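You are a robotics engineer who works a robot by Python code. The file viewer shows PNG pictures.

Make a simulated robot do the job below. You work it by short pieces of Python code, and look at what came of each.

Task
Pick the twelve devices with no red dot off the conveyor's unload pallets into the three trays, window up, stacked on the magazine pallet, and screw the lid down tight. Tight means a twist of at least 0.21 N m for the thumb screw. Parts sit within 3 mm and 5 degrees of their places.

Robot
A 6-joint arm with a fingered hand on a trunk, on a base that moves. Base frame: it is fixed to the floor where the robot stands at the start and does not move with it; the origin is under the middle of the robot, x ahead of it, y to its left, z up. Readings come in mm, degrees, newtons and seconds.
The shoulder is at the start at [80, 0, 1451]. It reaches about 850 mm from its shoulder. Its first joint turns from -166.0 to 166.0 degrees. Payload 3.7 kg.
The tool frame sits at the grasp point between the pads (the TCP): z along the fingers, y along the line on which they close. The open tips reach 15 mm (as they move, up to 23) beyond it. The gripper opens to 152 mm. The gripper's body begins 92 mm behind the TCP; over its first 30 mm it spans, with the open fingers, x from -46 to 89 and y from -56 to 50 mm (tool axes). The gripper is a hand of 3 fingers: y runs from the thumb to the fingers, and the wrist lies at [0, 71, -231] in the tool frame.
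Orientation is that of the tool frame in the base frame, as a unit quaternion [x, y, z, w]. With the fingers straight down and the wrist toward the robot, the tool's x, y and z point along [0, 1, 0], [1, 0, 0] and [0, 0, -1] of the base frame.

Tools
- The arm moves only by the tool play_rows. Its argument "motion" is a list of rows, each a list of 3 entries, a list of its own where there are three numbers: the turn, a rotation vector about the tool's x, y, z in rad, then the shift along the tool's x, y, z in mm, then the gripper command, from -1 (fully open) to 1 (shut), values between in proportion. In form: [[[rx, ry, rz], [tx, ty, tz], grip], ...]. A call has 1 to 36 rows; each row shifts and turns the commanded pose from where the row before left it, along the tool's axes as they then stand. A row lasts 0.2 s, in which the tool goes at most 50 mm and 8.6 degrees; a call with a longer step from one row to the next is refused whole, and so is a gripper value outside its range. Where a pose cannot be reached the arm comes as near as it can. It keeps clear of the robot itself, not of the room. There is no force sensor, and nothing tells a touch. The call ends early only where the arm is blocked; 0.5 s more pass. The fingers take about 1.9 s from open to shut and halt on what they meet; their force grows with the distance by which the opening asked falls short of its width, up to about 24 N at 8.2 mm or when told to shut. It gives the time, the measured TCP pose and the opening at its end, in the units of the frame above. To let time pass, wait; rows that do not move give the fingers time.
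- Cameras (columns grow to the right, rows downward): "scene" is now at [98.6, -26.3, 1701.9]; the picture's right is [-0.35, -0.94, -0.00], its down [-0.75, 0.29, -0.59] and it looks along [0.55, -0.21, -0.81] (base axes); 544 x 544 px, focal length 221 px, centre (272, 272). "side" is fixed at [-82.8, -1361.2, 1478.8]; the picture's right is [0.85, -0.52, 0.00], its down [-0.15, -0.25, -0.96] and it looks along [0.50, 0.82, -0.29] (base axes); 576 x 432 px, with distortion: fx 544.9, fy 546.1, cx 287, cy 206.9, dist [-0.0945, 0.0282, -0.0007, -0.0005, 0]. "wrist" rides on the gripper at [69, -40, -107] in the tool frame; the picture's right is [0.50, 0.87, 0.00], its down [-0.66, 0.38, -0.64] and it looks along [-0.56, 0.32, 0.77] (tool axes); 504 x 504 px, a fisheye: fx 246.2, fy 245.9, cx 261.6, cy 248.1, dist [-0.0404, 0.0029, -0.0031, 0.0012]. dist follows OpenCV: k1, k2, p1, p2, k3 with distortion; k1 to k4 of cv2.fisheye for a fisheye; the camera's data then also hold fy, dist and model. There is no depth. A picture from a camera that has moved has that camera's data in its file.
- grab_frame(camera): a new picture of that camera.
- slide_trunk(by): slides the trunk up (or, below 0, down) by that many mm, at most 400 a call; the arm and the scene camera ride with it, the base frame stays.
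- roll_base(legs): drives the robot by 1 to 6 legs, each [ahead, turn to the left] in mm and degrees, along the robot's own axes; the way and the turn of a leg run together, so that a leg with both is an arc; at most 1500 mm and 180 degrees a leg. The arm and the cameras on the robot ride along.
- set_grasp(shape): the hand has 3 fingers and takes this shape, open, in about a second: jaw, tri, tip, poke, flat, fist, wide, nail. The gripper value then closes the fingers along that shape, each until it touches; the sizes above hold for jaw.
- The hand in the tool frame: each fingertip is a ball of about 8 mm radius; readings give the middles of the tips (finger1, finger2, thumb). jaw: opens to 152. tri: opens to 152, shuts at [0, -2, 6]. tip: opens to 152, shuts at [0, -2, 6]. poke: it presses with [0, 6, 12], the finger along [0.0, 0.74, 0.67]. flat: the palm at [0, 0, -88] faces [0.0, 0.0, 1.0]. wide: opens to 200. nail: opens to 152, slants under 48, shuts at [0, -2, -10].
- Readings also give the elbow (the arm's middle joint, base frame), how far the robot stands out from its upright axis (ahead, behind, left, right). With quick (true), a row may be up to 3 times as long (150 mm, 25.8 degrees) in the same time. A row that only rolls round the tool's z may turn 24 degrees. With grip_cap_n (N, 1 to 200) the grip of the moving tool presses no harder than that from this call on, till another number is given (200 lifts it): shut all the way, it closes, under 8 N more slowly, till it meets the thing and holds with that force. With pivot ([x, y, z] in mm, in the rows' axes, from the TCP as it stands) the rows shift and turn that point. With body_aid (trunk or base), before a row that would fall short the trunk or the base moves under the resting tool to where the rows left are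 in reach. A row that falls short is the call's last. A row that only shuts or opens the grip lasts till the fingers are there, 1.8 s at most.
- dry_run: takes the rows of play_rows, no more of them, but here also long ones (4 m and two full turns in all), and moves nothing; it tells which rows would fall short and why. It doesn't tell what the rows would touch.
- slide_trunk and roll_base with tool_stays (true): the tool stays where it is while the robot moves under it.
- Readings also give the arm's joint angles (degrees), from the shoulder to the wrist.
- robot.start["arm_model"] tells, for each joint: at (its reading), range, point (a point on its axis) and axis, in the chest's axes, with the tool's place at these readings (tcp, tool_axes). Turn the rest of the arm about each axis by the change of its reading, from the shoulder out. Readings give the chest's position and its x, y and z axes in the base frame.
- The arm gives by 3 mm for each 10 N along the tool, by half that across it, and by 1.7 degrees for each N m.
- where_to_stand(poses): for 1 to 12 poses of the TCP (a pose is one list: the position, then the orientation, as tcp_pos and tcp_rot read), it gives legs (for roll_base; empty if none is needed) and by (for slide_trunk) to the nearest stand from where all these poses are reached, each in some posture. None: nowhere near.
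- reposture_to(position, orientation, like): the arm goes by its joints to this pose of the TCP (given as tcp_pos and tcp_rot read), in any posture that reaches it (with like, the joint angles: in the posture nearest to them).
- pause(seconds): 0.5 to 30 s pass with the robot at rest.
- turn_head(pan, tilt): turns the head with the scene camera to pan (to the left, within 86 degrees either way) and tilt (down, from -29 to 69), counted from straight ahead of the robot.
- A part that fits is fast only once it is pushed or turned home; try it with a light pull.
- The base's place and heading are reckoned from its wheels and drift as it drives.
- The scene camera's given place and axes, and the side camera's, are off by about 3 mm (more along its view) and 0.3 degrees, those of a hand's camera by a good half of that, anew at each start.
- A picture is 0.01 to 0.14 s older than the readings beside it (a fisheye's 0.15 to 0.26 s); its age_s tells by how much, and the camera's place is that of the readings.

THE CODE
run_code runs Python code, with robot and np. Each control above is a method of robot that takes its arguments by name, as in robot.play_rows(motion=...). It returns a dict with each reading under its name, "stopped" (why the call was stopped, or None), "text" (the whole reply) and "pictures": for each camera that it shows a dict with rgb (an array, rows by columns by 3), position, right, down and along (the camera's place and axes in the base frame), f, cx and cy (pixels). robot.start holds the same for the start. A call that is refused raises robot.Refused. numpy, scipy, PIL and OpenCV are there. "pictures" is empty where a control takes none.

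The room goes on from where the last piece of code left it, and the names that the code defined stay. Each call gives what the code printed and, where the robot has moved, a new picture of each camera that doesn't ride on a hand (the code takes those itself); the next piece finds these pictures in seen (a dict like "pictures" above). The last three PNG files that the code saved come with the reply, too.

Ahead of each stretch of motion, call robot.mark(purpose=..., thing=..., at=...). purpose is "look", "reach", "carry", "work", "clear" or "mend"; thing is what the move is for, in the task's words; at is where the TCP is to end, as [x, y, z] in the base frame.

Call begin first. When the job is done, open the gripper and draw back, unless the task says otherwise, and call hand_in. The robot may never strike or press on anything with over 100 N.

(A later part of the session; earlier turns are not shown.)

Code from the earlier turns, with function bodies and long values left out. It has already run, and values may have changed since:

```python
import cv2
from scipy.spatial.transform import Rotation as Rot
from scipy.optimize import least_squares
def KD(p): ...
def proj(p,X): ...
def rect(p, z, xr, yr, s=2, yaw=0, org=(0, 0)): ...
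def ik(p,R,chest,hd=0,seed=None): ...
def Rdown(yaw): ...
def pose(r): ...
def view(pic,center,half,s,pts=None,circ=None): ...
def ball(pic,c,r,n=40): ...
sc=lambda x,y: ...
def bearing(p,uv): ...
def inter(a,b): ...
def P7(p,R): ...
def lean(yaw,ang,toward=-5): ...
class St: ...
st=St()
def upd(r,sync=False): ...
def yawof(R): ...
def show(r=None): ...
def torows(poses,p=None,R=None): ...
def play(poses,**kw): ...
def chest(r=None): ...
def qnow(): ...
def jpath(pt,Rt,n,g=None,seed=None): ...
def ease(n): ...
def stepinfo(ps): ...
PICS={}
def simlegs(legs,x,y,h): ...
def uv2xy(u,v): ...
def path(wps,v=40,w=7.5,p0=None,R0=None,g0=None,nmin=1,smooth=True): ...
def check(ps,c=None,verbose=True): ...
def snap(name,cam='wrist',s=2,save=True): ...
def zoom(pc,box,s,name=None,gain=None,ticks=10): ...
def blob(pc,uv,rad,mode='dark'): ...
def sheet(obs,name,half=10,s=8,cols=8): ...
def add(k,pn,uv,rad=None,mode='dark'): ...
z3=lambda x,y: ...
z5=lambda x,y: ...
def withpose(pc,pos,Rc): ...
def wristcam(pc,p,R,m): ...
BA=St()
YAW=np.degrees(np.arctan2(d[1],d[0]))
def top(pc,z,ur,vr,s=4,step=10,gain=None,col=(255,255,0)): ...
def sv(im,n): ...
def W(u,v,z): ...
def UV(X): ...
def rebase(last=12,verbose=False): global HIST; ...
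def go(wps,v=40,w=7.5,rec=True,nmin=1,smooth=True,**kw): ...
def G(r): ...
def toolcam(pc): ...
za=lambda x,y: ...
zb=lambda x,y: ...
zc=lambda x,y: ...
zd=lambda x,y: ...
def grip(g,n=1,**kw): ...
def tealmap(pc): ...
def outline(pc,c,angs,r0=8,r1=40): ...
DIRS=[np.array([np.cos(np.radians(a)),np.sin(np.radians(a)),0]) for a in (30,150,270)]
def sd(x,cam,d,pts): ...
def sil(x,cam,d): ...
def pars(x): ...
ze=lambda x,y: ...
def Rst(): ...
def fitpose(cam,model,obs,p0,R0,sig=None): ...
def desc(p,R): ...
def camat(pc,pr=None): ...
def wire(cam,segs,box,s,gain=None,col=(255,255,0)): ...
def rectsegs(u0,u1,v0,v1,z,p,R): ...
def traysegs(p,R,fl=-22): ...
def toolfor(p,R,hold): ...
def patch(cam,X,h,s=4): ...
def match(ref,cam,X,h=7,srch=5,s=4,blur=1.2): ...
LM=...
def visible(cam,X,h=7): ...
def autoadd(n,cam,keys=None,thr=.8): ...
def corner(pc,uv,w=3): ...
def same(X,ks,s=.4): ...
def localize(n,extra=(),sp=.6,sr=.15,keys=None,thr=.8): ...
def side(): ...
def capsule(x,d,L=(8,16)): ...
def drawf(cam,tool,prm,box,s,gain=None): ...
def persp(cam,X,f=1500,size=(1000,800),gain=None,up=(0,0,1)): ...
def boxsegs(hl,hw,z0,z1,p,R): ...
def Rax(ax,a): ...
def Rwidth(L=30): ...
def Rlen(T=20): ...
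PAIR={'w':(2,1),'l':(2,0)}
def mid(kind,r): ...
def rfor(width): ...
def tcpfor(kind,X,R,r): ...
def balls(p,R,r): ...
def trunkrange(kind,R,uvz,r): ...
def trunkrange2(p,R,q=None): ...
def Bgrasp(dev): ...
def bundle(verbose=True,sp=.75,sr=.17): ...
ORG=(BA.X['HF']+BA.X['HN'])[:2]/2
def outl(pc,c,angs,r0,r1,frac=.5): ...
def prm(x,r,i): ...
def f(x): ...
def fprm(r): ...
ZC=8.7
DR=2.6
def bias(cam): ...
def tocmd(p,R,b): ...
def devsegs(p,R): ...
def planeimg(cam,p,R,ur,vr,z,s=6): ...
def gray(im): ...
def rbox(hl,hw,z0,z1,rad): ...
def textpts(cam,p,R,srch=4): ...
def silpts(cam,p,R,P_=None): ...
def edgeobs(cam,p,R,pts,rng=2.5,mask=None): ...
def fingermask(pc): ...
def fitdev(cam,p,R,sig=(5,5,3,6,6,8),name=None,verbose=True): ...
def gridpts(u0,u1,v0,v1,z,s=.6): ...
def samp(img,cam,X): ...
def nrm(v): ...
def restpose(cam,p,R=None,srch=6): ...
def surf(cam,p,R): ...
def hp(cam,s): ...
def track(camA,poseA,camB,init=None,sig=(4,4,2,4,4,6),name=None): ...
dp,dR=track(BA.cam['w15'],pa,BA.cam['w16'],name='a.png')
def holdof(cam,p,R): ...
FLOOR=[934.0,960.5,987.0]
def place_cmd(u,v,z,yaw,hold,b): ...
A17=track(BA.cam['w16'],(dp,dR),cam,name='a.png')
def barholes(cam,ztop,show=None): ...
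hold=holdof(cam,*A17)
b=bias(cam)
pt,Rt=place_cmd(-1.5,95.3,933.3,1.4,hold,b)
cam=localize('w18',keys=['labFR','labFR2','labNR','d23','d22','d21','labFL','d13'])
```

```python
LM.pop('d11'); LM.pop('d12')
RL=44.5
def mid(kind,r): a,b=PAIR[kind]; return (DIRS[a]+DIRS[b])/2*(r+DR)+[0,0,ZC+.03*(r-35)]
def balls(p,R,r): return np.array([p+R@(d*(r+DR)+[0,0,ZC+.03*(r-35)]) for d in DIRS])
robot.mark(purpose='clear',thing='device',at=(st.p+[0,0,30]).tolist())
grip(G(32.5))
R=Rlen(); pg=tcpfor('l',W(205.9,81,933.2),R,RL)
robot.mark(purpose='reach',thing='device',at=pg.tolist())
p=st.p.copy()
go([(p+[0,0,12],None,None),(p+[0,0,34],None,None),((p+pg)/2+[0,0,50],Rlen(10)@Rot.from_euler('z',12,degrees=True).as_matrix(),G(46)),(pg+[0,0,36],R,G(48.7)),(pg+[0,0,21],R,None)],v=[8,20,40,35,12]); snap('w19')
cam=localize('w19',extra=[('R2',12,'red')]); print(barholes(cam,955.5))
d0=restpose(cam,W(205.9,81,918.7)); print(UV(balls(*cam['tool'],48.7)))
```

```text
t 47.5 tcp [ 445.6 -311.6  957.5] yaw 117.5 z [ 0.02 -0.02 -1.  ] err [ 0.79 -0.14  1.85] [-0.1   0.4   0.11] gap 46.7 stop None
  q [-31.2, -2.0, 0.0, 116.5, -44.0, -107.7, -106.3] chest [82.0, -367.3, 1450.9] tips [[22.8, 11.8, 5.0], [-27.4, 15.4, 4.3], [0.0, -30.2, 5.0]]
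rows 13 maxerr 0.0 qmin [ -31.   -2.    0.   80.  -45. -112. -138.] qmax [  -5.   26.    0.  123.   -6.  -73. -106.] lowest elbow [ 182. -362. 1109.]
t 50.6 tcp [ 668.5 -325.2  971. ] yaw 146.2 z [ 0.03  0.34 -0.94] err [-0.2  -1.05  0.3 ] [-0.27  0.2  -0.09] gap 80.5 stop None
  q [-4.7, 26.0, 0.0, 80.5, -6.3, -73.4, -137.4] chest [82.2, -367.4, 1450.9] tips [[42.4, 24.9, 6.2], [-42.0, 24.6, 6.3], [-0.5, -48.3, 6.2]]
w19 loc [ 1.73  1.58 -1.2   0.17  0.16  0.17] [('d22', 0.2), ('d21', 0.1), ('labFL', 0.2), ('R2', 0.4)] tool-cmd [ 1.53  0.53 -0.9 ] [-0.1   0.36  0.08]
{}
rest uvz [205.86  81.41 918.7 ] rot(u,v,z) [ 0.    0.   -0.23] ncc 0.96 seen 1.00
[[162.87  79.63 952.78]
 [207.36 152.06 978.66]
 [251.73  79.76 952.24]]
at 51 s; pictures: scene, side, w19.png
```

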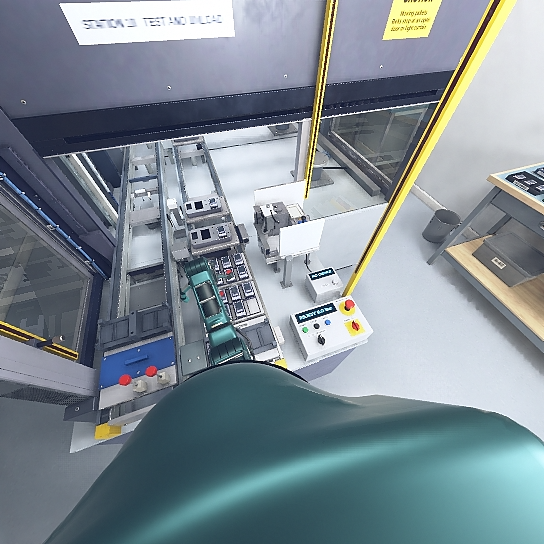

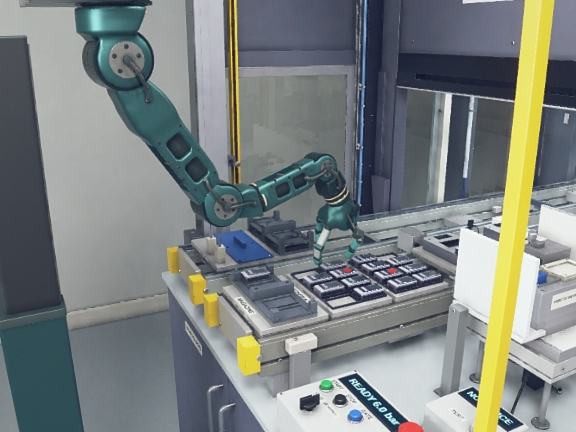

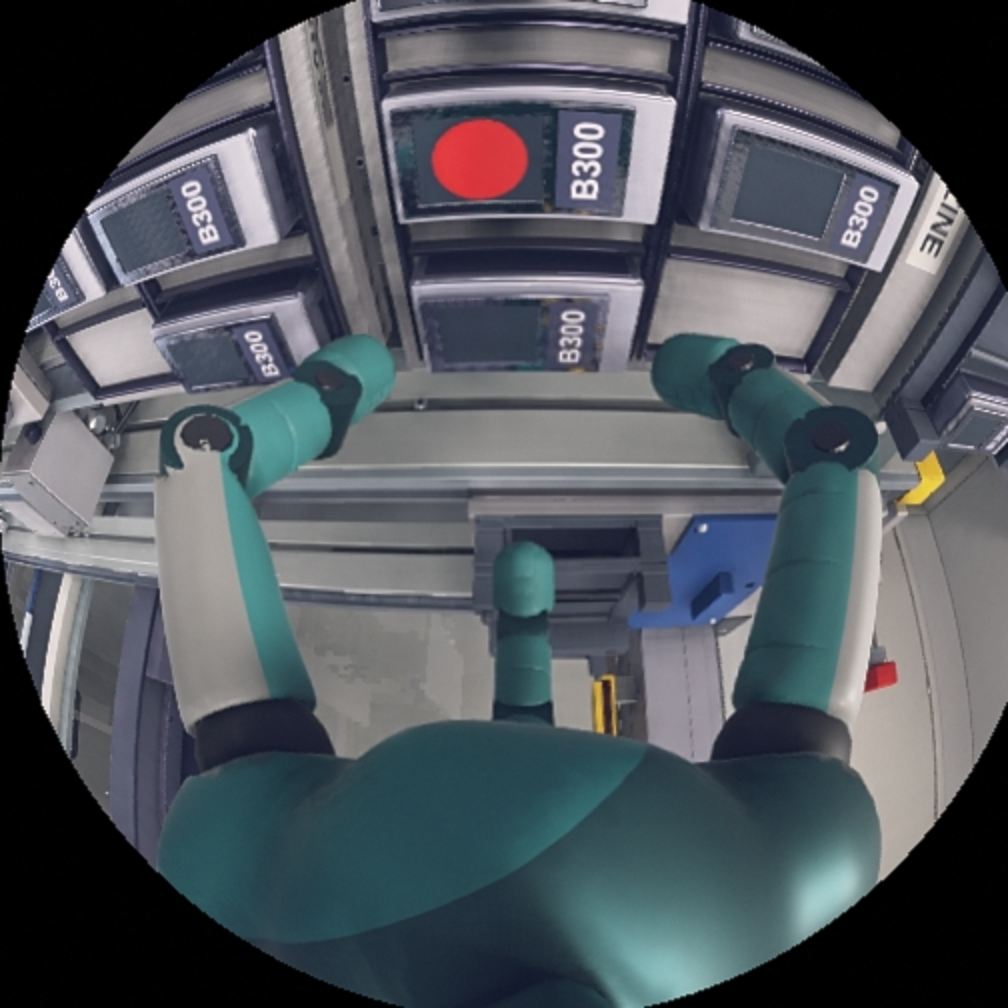

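```python
def reddot(cam,X):
    if not visible(cam,X,12): return None
    im=rect(cam,X[2],(-16,16),(-16,16),4,YAW,X[:2]).astype(float); m=np.clip((im[...,0]-.5*(im[...,1]+im[...,2])-40)/60,0,1); a=m.sum()/16
    if not 320<a<410: return None
    I,J=np.mgrid[:128,:128]; return proj(cam,X+Rst()@np.array([16-(I*m).sum()/m.sum()/4,16-(J*m).sum()/m.sum()/4,0]))[0]
def localize(n,sp=.8,sr=.15,thr=.8,more=(),verbose=True):
    pc=PICS[n]; p,R=pose(pc['r']); cam=camat(pc,(p,R)); obs=[]; mask=fingermask(pc).astype(np.float32)
    for k,(x,ref) in LM.items():
        if k not in BA.X or not visible(cam,BA.X[k]): continue
        if samp(mask,cam,BA.X[k]+gridpts(-6,6,-6,6,0,3)).mean()>.1: continue
        uv,s_,d=match(BA.cam[ref],cam,BA.X[k])
        if s_>thr: obs.append((k,BA.X[k],uv))
    for k in ('R1','R2'):
        uv=reddot(cam,BA.X[k])
        if uv is not None: obs.append((k,BA.X[k],uv))
    for fn in more: obs+=fn(cam)
    X=np.array([o[1] for o in obs]).reshape(-1,3); U=np.array([o[2] for o in obs]).reshape(-1,2)
    mk=lambda x:(p+x[:3],Rot.from_rotvec(np.radians(x[3:])).as_matrix()@R)
    f=lambda x:np.r_[(proj(camat(pc,mk(x)),X)-U).ravel()/.3,x[:3]/sp,x[3:]/sr]
    r=least_squares(f,np.zeros(6),loss='soft_l1',f_scale=1.5); cam=camat(pc,mk(r.x)); cam['tool']=mk(r.x); BA.cam[n]=cam
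    if verbose: print(n,'loc',r.x,[(o[0],round(float(np.hypot(*e))*.3,1)) for o,e in zip(obs,r.fun[:-6].reshape(-1,2))],'tool-cmd',cam['tool'][0]-pc['cmd'][0],np.degrees(Rot.from_matrix(cam['tool'][1]@pc['cmd'][1].T).as_rotvec()))
    return cam
cam=localize('w19'); d0=restpose(cam,W(205.9,81,918.7)); b=bias(cam)
for k,uv in (('d31',(298.5,81)),('d32',(298.5,27)),('d12',(132.3,27))): restpose(cam,W(*uv,918.7))
LM.pop('d21')
R=Rlen(); pg=tcpfor('l',d0[0]+[0,0,14.5],R,RL); pt,Rt=tocmd(pg,R,b)
play([(pt+[0,0,d],Rt,st.g) for d in (15,9,4.5,1.5,0)]); show(); snap('w20',save=False); cam=localize('w20'); d0=restpose(cam,d0[0]); print(UV(balls(*cam['tool'],48.7)))
grip(G(41.5),3,grip_cap_n=10); snap('w21'); cam=localize('w21'); d1=restpose(cam,d0[0])
```

```text
w19 loc [ 1.77  1.3  -0.82  0.04  0.    0.01] [('d22', 0.4), ('d21', 0.1), ('labFL', 0.1), ('R1', 0.2)] tool-cmd [ 1.57  0.25 -0.52] [-0.23  0.2  -0.08]
rest uvz [205.92  81.4  918.7 ] rot(u,v,z) [ 0.   0.  -0.4] ncc 0.96 seen 1.00
rest uvz [301.97  81.32 918.7 ] rot(u,v,z) [ 0.    0.   -0.29] ncc 0.93 seen 0.97
rest uvz [301.76  26.95 918.7 ] rot(u,v,z) [ 0.    0.   -0.19] ncc 0.97 seen 1.00
rest uvz [131.97  27.2  918.7 ] rot(u,v,z) [ 0.    0.   -0.42] ncc 0.97 seen 1.00
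t 51.8 tcp [ 666.6 -323.4  949.8] yaw 146.2 z [ 0.03  0.34 -0.94] err [-0.59  0.6  -0.41] [-0.04  0.28 -0.29] gap 80.5 stop None
  q [-4.6, 25.1, 0.0, 77.4, -6.0, -69.1, -137.0] chest [82.0, -367.4, 1450.9] tips [[42.4, 24.9, 6.2], [-42.0, 24.6, 6.3], [-0.5, -48.3, 6.2]]
w20 loc [ 2.21 -0.17 -0.55  0.02 -0.01  0.04] [('d22', 0.1), ('R1', 0.1)] tool-cmd [ 1.62  0.44 -0.96] [-0.02  0.27 -0.25]
rest uvz [206.08  80.94 918.7 ] rot(u,v,z) [ 0.    0.   -0.26] ncc 0.96 seen 1.00
[[161.44  79.86 931.91]
 [206.12 151.94 958.42]
 [250.29  79.59 931.77]]
t 53.7 tcp [ 666.2 -323.5  950.2] yaw 146.2 z [ 0.03  0.34 -0.94] err [-0.99  0.5  -0.01] [-0.04  0.28 -0.29] gap 70.7 stop None
  q [-4.6, 25.1, 0.0, 77.4, -6.1, -69.3, -137.0] chest [83.0, -368.4, 1450.1] tips [[41.0, 24.4, 7.3], [-35.1, 20.7, 6.1], [-0.3, -45.0, 6.5]]
w21 loc [ 1.9  -0.2  -1.64  0.04 -0.    0.03] [('d22', 0.2), ('R1', 0.2)] tool-cmd [ 0.91  0.3  -1.66] [ 0.01  0.27 -0.26]
rest uvz [204.96  81.63 918.7 ] rot(u,v,z) [ 0.    0.   -0.38] ncc 0.95 seen 1.00
at 54 s; pictures: scene, side, w21.png
```

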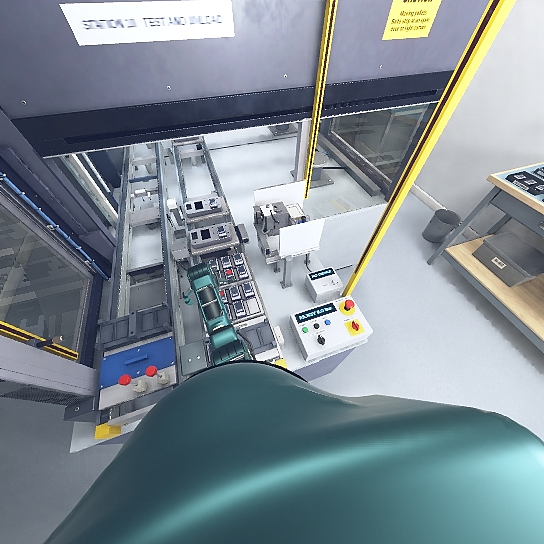

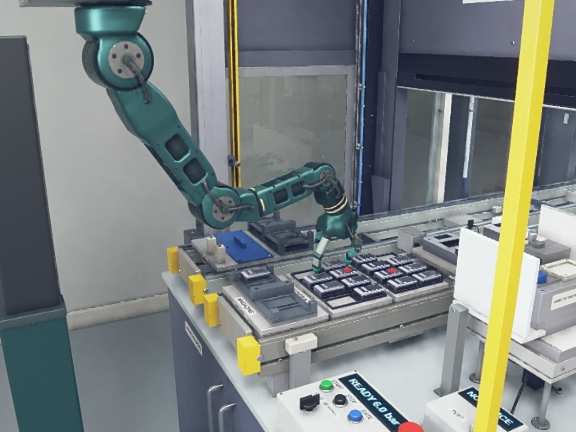

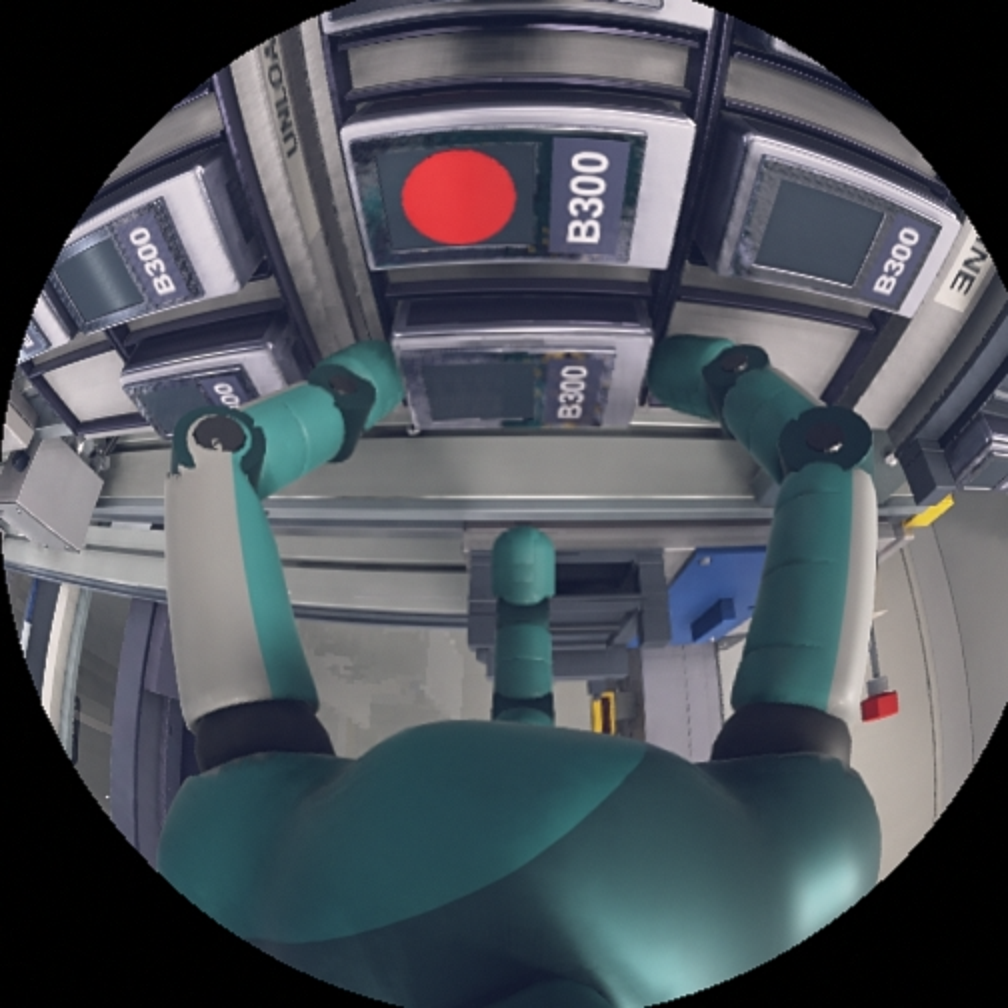

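```python
robot.mark(purpose='carry',thing='device',at=W(0,60,965).tolist())
p=st.p.copy(); play([(p+[0,0,d],st.R,st.g) for d in (1,2,2,2)]); show(); snap('w22',save=False); cam=localize('w22'); d2=track(BA.cam['w20'],d0,cam,init=d1,name='a.png')
```

```text
t 55.0 tcp [ 667.9 -325.2  952.2] yaw 146.3 z [ 0.03  0.35 -0.94] err [ 0.71 -1.2  -0.01] [ 0.08  0.07 -0.27] gap 67.3 stop None
  q [-4.6, 25.3, 0.0, 77.4, -6.0, -69.4, -137.0] chest [83.4, -368.2, 1450.1] tips [[38.3, 22.1, 6.0], [-28.9, 15.5, 4.5], [0.0, -42.9, 5.6]]
w22 loc [ 1.62  1.34 -1.43  0.05 -0.    0.02] [('d22', 0.4), ('R1', 0.3)] tool-cmd [ 2.34  0.14 -1.44] [ 0.13  0.06 -0.25]
held uvz [206.52  81.41 920.88] rot(u,v,z) [-0.73 -3.13 -0.25] moved in hand [ 0.85 -0.06  2.16 -0.74 -3.13  0.13] ncc 0.77
at 55 s; pictures: scene, side, a.png
```

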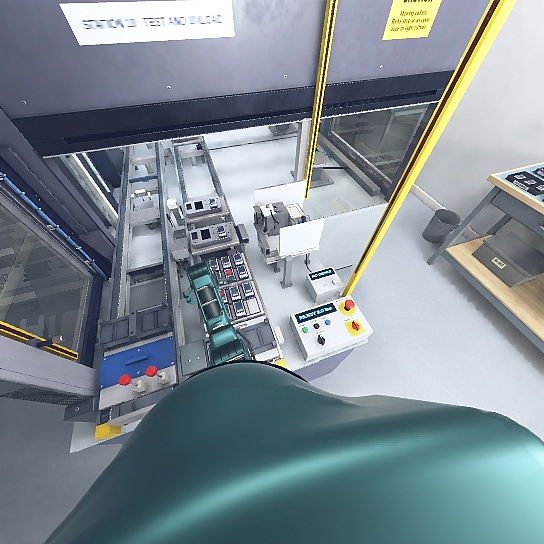

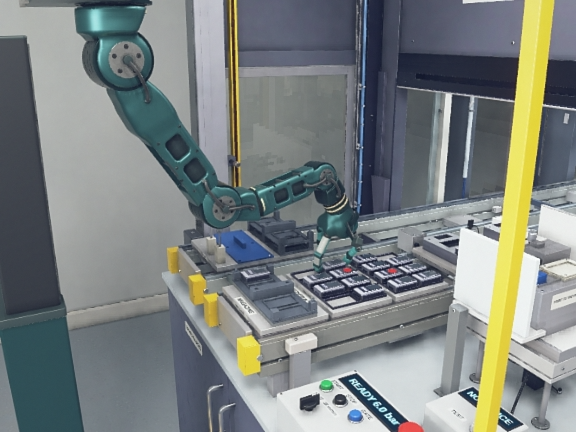

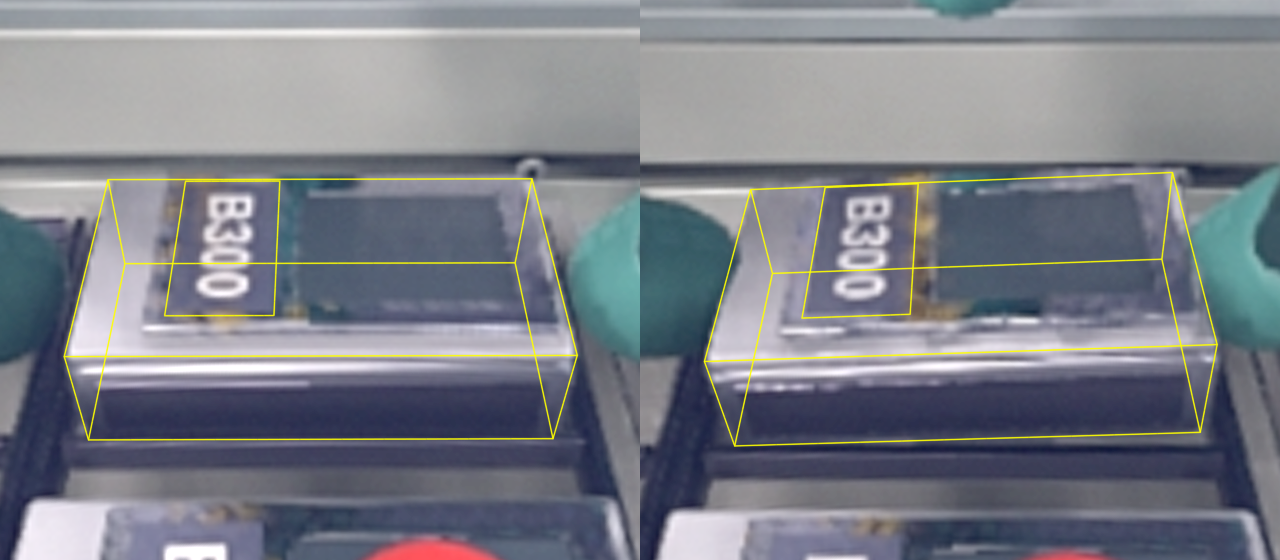

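```python
p=st.p.copy(); play([(p+np.r_[-x*Rst()[:2,0],d],st.R,st.g) for x,d in ((0,3),(0,9),(0,18),(3,27),(14,32),(30,33),(40,33))]); show(); snap('w23'); cam=localize('w23'); d3=track(BA.cam['w22'],d2,cam,name='a.png')
```

```text
t 56.9 tcp [ 627.9 -319.8  985. ] yaw 146.2 z [ 0.03  0.34 -0.94] err [ 0.55  0.62 -0.21] [-0.14  0.22 -0.3 ] gap 66.6 stop None
  q [-5.2, 19.3, 0.0, 94.3, -6.1, -80.2, -137.5] chest [83.3, -367.9, 1450.1] tips [[35.0, 21.1, 6.3], [-35.9, 21.1, 6.3], [-0.1, -40.8, 5.9]]
w23 loc [ 1.86 -0.38 -1.45  0.02 -0.07  0.06] [('d22', 0.1), ('labFL', 0.1), ('R1', 0.1)] tool-cmd [ 2.41  0.24 -1.67] [-0.12  0.15 -0.24]
held uvz [170.22  87.86 953.24] rot(u,v,z) [12.78 -4.9  -6.57] moved in hand [ 3.1   3.46 -0.85 13.92 -1.93 -5.95] ncc 0.09
at 57 s; pictures: scene, side, w23.png, a.png
```

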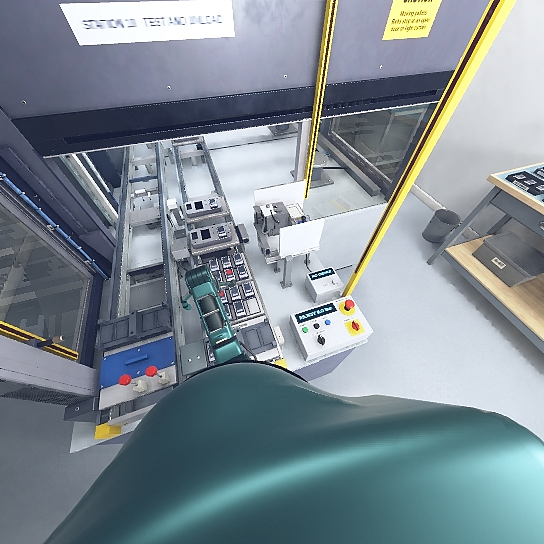

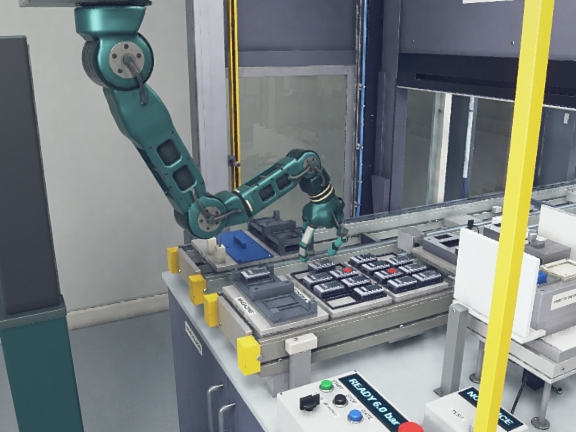

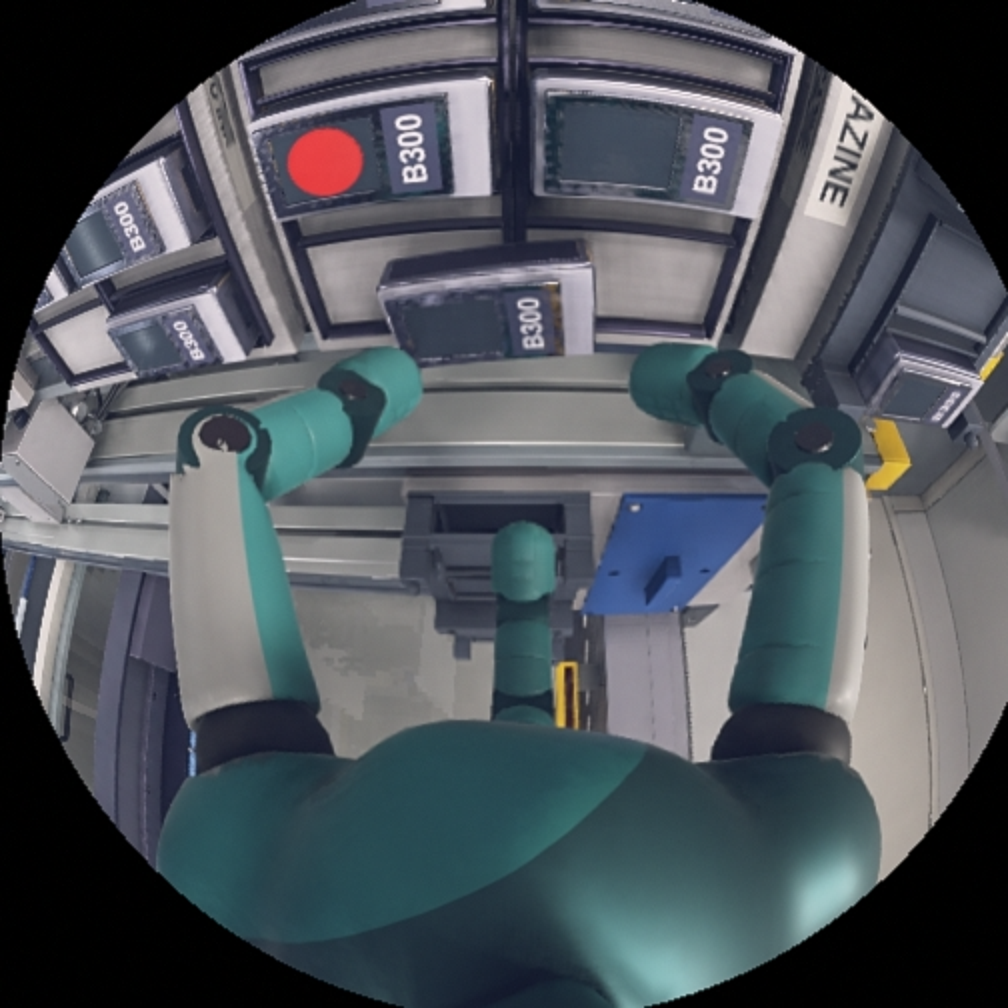

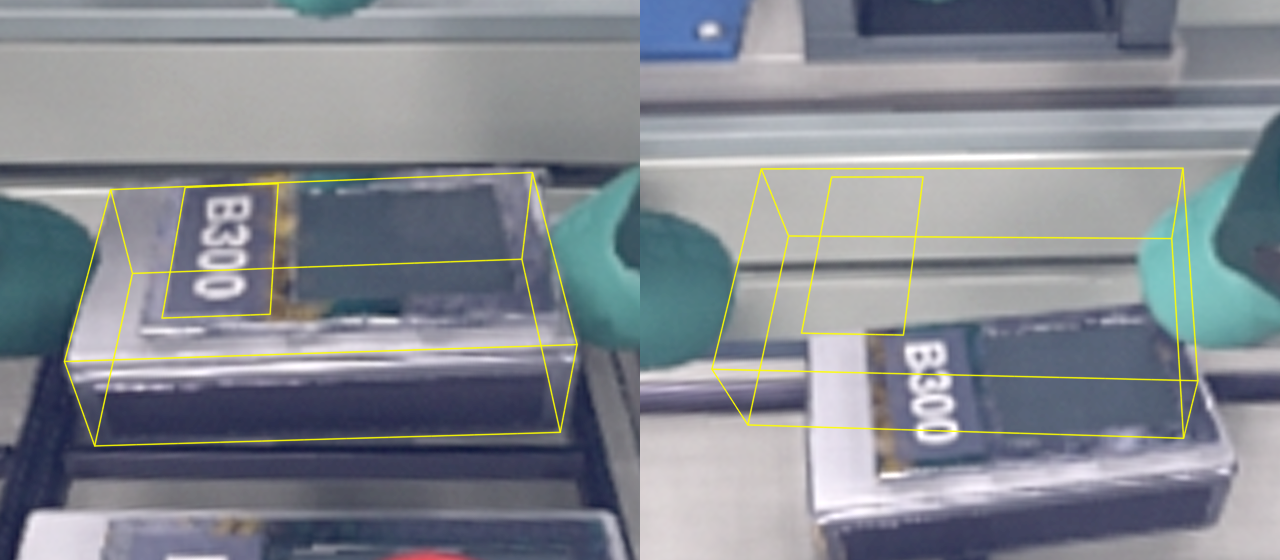

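```python
snap('w24',save=False); cam=localize('w24')
print(np.abs(PICS['w24']['rgb'].astype(int)-PICS['w23']['rgb']).mean())
sv(top(cam,941,(110,260),(30,130),7,gain=(0,220)),'a.png')
V=persp(cam,W(178,84,930),1300,(1100,700),(10,210)); sv(V['rgb'],'b.png')
zoom(side(),(280,230,370,300),12,'c.png');
for l in st.log[-6:]: print(l['time_s'],l['finger_gap'],np.linalg.norm(np.array(l['fingertips'])[:,:2],axis=1),np.array(l['fingertips'])[:,2])
```

```text
w24 loc [ 1.86 -0.38 -1.45  0.02 -0.08  0.06] [('d22', 0.1), ('labFL', 0.1), ('R1', 0.1)] tool-cmd [ 2.41  0.24 -1.66] [-0.12  0.15 -0.24]
3.7660541068279163
47.5 46.7 [25.67 31.43 30.2 ] [5.  4.3 5. ]
50.6 80.5 [49.17 48.67 48.3 ] [6.2 6.3 6.2]
51.8 80.5 [49.17 48.67 48.3 ] [6.2 6.3 6.2]
53.7 70.7 [47.71 40.75 45.  ] [7.3 6.1 6.5]
55.0 67.3 [44.22 32.79 42.9 ] [6.  4.5 5.6]
56.9 66.6 [40.87 41.64 40.8 ] [6.3 6.3 5.9]
at 57 s; pictures: a.png, b.png, c.png
```

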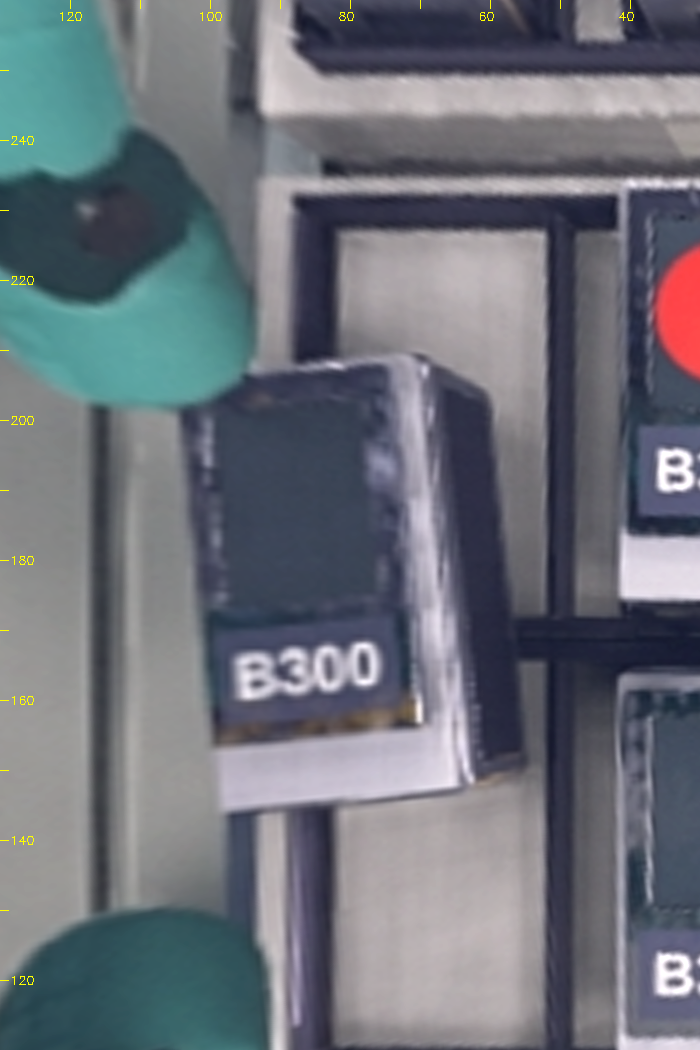

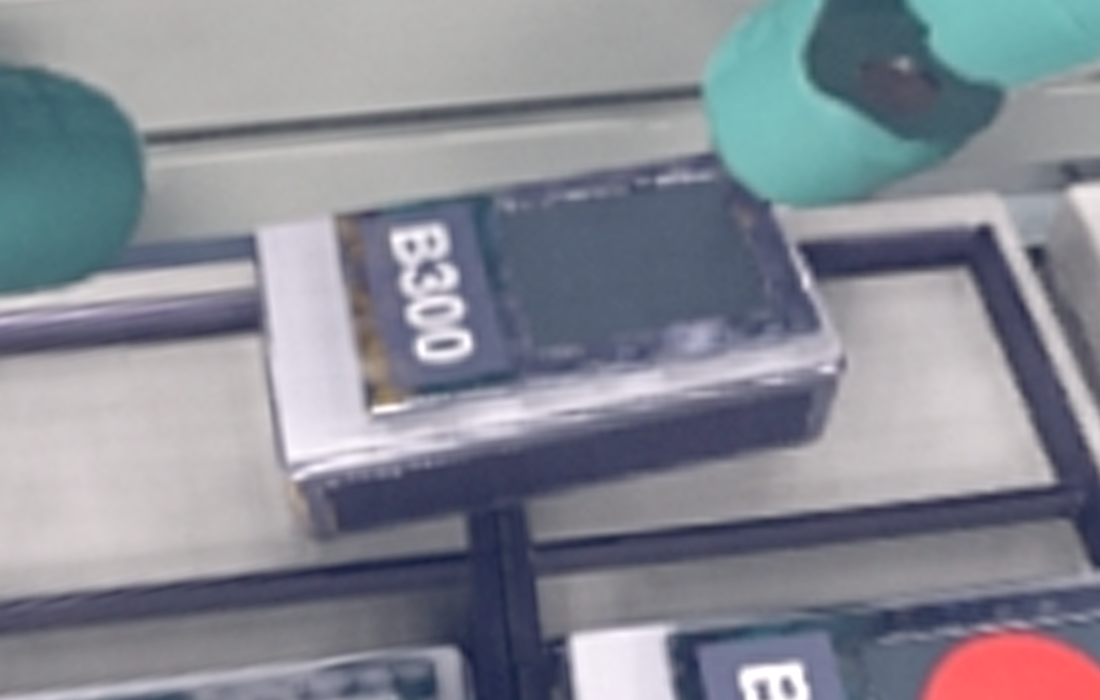

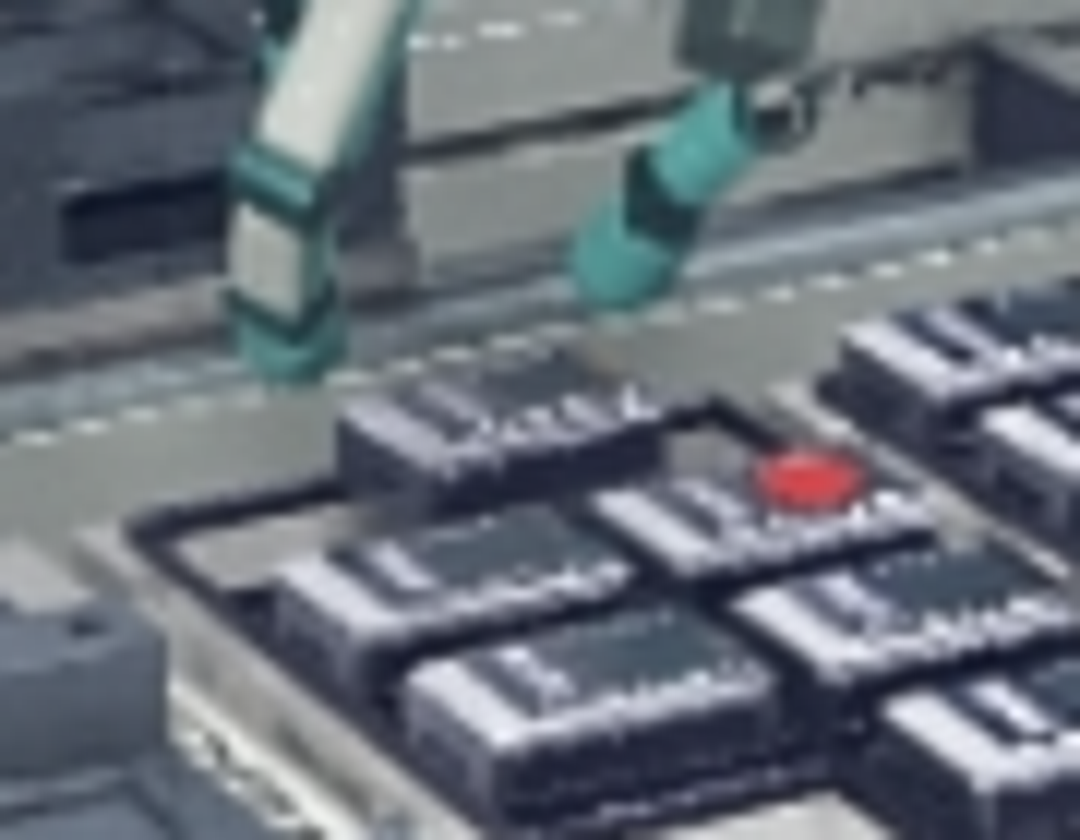

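```python
d3=restpose(cam,W(177,84,922.3),Rax([0,0,1],6)@Rst())
d4=track(BA.cam['w20'],d0,cam,init=d3,sig=(3,3,1.5,3,3,3),name='a.png')
sd_=side(); sv(wire(sd_,devsegs(*d4)+devsegs(W(132.1,27,918.7),Rst()),(290,245,350,290),18),'b.png')
```

```text
rest uvz [176.53  86.25 922.3 ] rot(u,v,z) [0.   0.   5.94] ncc 0.97 seen 1.00
held uvz [176.2   85.61 923.29] rot(u,v,z) [0.93 1.02 6.1 ] moved in hand [-0.1  -0.83  0.98  0.88  1.06  0.16] ncc 0.63
at 57 s; pictures: a.png, b.png
```

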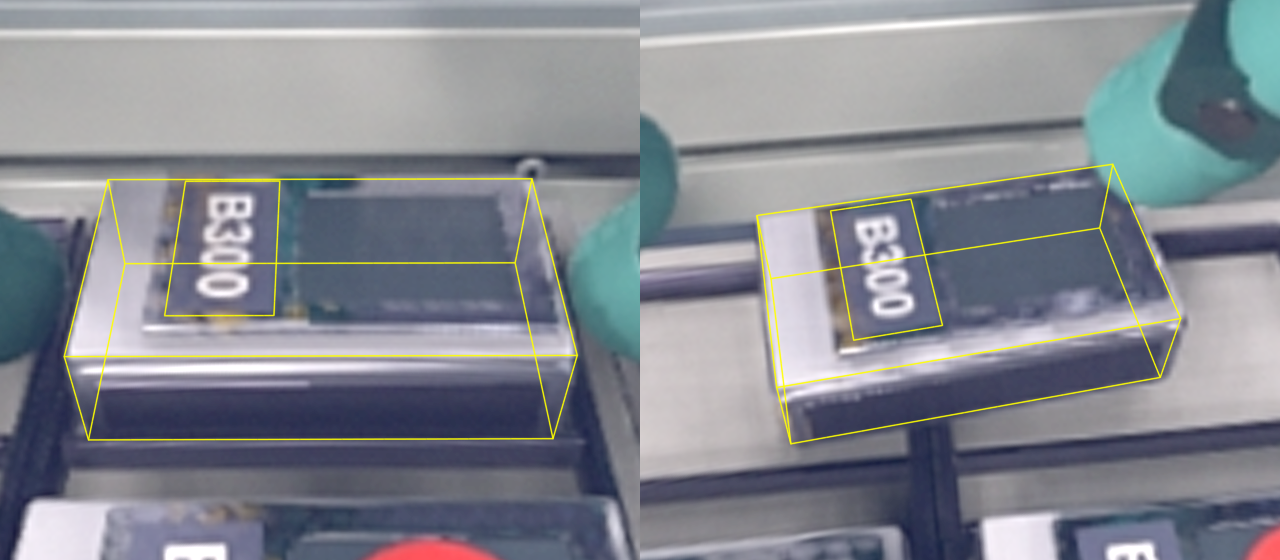

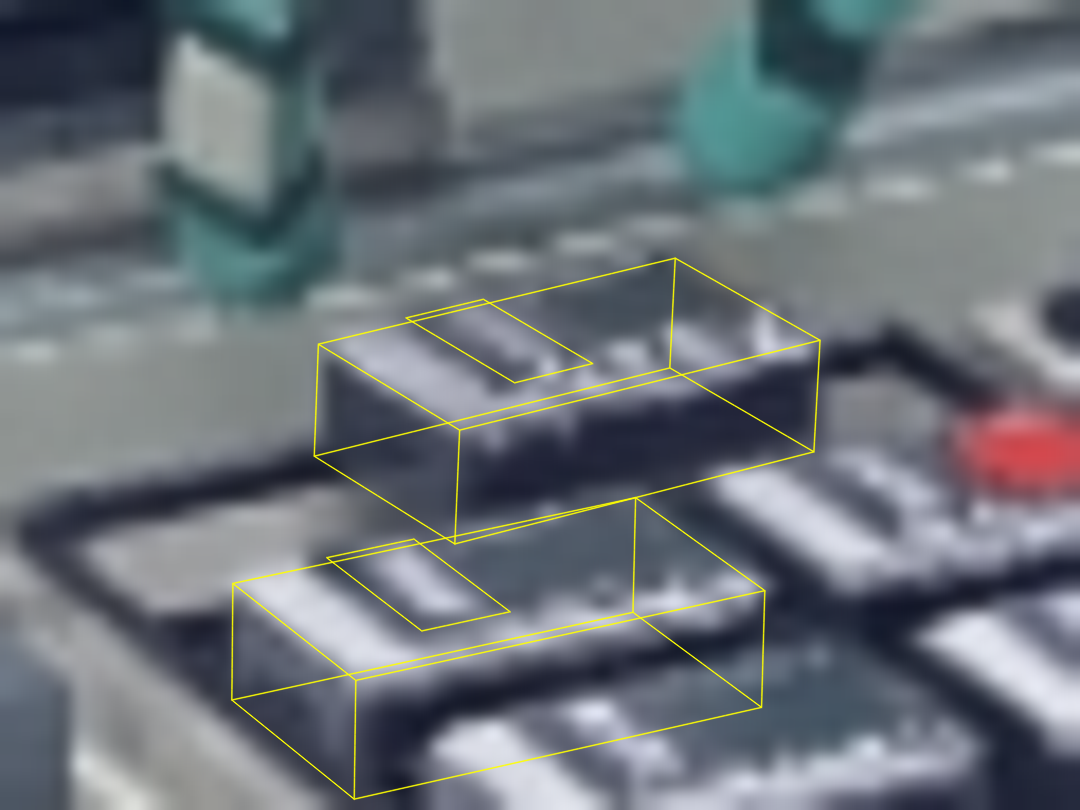

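```python
d3=(W(176.3,85.9,922.8),Rax([0,0,1],6)@Rst()); b=bias(cam)
R=Rax([0,0,1],6)@Rlen(25); pg=tcpfor('l',d3[0]+[0,0,12.5],R,RL); pt,Rt=tocmd(pg,R,b)
robot.mark(purpose='mend',thing='device',at=pg.tolist())
play([(st.p,st.R,G(49))])
go([(pt+[0,0,22],Rt,None),(pt+[0,0,6],Rt,None),(pt,Rt,None)],v=[10,10,4],w=4); snap('w25',save=False); cam=localize('w25'); d5=restpose(cam,d3[0],d3[1]); print(UV(balls(*cam['tool'],48.7)))
```

```text
rows 7 maxerr 0.0 qmin [  -5.   20.    0.   86.   -4.  -80. -145.] qmax [  -2.   21.    0.   94.    4.  -72. -139.] lowest elbow [ 311. -370. 1140.]
t 59.3 tcp [ 635.5 -319.3  955.2] yaw 153.6 z [-0.01  0.43 -0.9 ] err [ 0.22 -1.    0.14] [0.18 0.23 0.03] gap 81.5 stop None
  q [-1.6, 20.4, 0.0, 84.9, 4.0, -71.6, -145.5] chest [83.5, -368.0, 1450.1] tips [[42.2, 24.2, 5.6], [-42.6, 24.9, 6.2], [0.2, -48.6, 5.8]]
w25 loc [ 1.33  0.7  -0.73  0.03 -0.    0.06] [('d22', 0.2), ('labFL', 0.0), ('R1', 0.2)] tool-cmd [ 1.55 -0.3  -0.59] [0.21 0.23 0.09]
rest uvz [175.97  86.9  922.8 ] rot(u,v,z) [0.   0.   5.99] ncc 0.89 seen 1.00
[[131.6   78.66 935.32]
 [168.13 152.7  968.18]
 [219.92  88.47 935.2 ]]
at 59 s; pictures: scene, side
```

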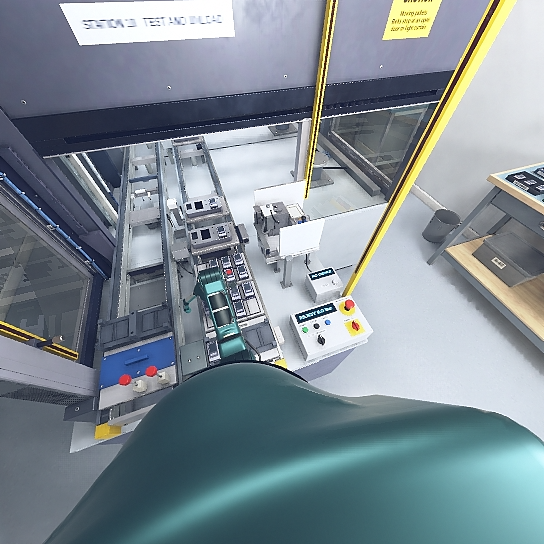

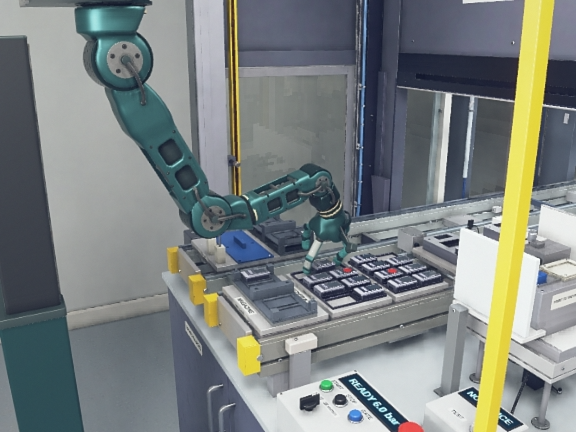

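```python
def tipr(): T=np.array(st.r['fingertips']); print('   t',st.r['time_s'],'gap',st.r['finger_gap'],'r',np.linalg.norm(T[:,:2],axis=1),'z',T[:,2])
d5=(W(176.0,86.4,923.3),d5[1])
grip(G(33),2,grip_cap_n=6); tipr(); snap('w26',save=False); cam=localize('w26'); d6=track(BA.cam['w25'],d5,cam,init=d5)
p=st.p.copy(); play([(p+[0,0,d],st.R,st.g) for d in (2,5,6)]); tipr(); snap('w27',save=False); cam=localize('w27'); d7=track(BA.cam['w26'],d6,cam)
upd(robot.pause(seconds=1.0)); tipr(); snap('w28'); cam=localize('w28'); d8=track(BA.cam['w27'],d7,cam,name='a.png')
```

```text
t 60.5 tcp [ 635.3 -319.2  955.1] yaw 153.6 z [-0.01  0.43 -0.9 ] err [ 0.02 -0.9   0.04] [0.18 0.23 0.03] gap 67.4 stop None
  q [-1.6, 20.4, 0.0, 84.9, 4.0, -71.6, -145.5] chest [83.4, -368.0, 1450.1] tips [[38.1, 22.4, 6.5], [-28.4, 15.9, 4.3], [0.6, -43.0, 6.3]]
   t 60.5 gap 67.4 r [44.2  32.55 43.  ] z [6.5 4.3 6.3]
w26 loc [ 1.44  0.38 -2.22  0.05 -0.02  0.04] [('d22', 0.2), ('labFL', 0.1), ('R1', 0.2)] tool-cmd [ 1.46 -0.53 -2.18] [0.23 0.21 0.08]
held uvz [174.24  87.96 923.35] rot(u,v,z) [0.57 0.7  7.42] moved in hand [-1.6   1.44  0.04  0.53  0.73  1.43] ncc 0.85
   t 61.4 gap 66.5 r [44.2  32.55 43.  ] z [6.5 4.3 6.3]
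w27 loc [ 1.29  0.49 -2.08  0.05 -0.04  0.04] [('d22', 0.2), ('labFL', 0.1), ('R1', 0.2)] tool-cmd [ 1.31 -0.51 -2.94] [0.23 0.19 0.08]
held uvz [174.02  87.85 928.57] rot(u,v,z) [0.39 0.57 7.36] moved in hand [-0.11 -0.07 -0.01 -0.17 -0.13 -0.05] ncc 0.97
   t 62.4 gap 66.5 r [44.2  32.55 43.  ] z [6.5 4.3 6.3]
w28 loc [ 1.29  0.44 -1.16  0.04 -0.03  0.05] [('d22', 0.2), ('labFL', 0.0), ('R1', 0.2)] tool-cmd [ 1.31 -0.47 -2.12] [0.22 0.21 0.08]
held uvz [173.97  87.91 929.37] rot(u,v,z) [0.37 0.64 7.43] moved in hand [-0.02  0.03 -0.03 -0.01  0.06  0.06] ncc 1.00
at 62 s; pictures: scene, side, w28.png, a.png
```

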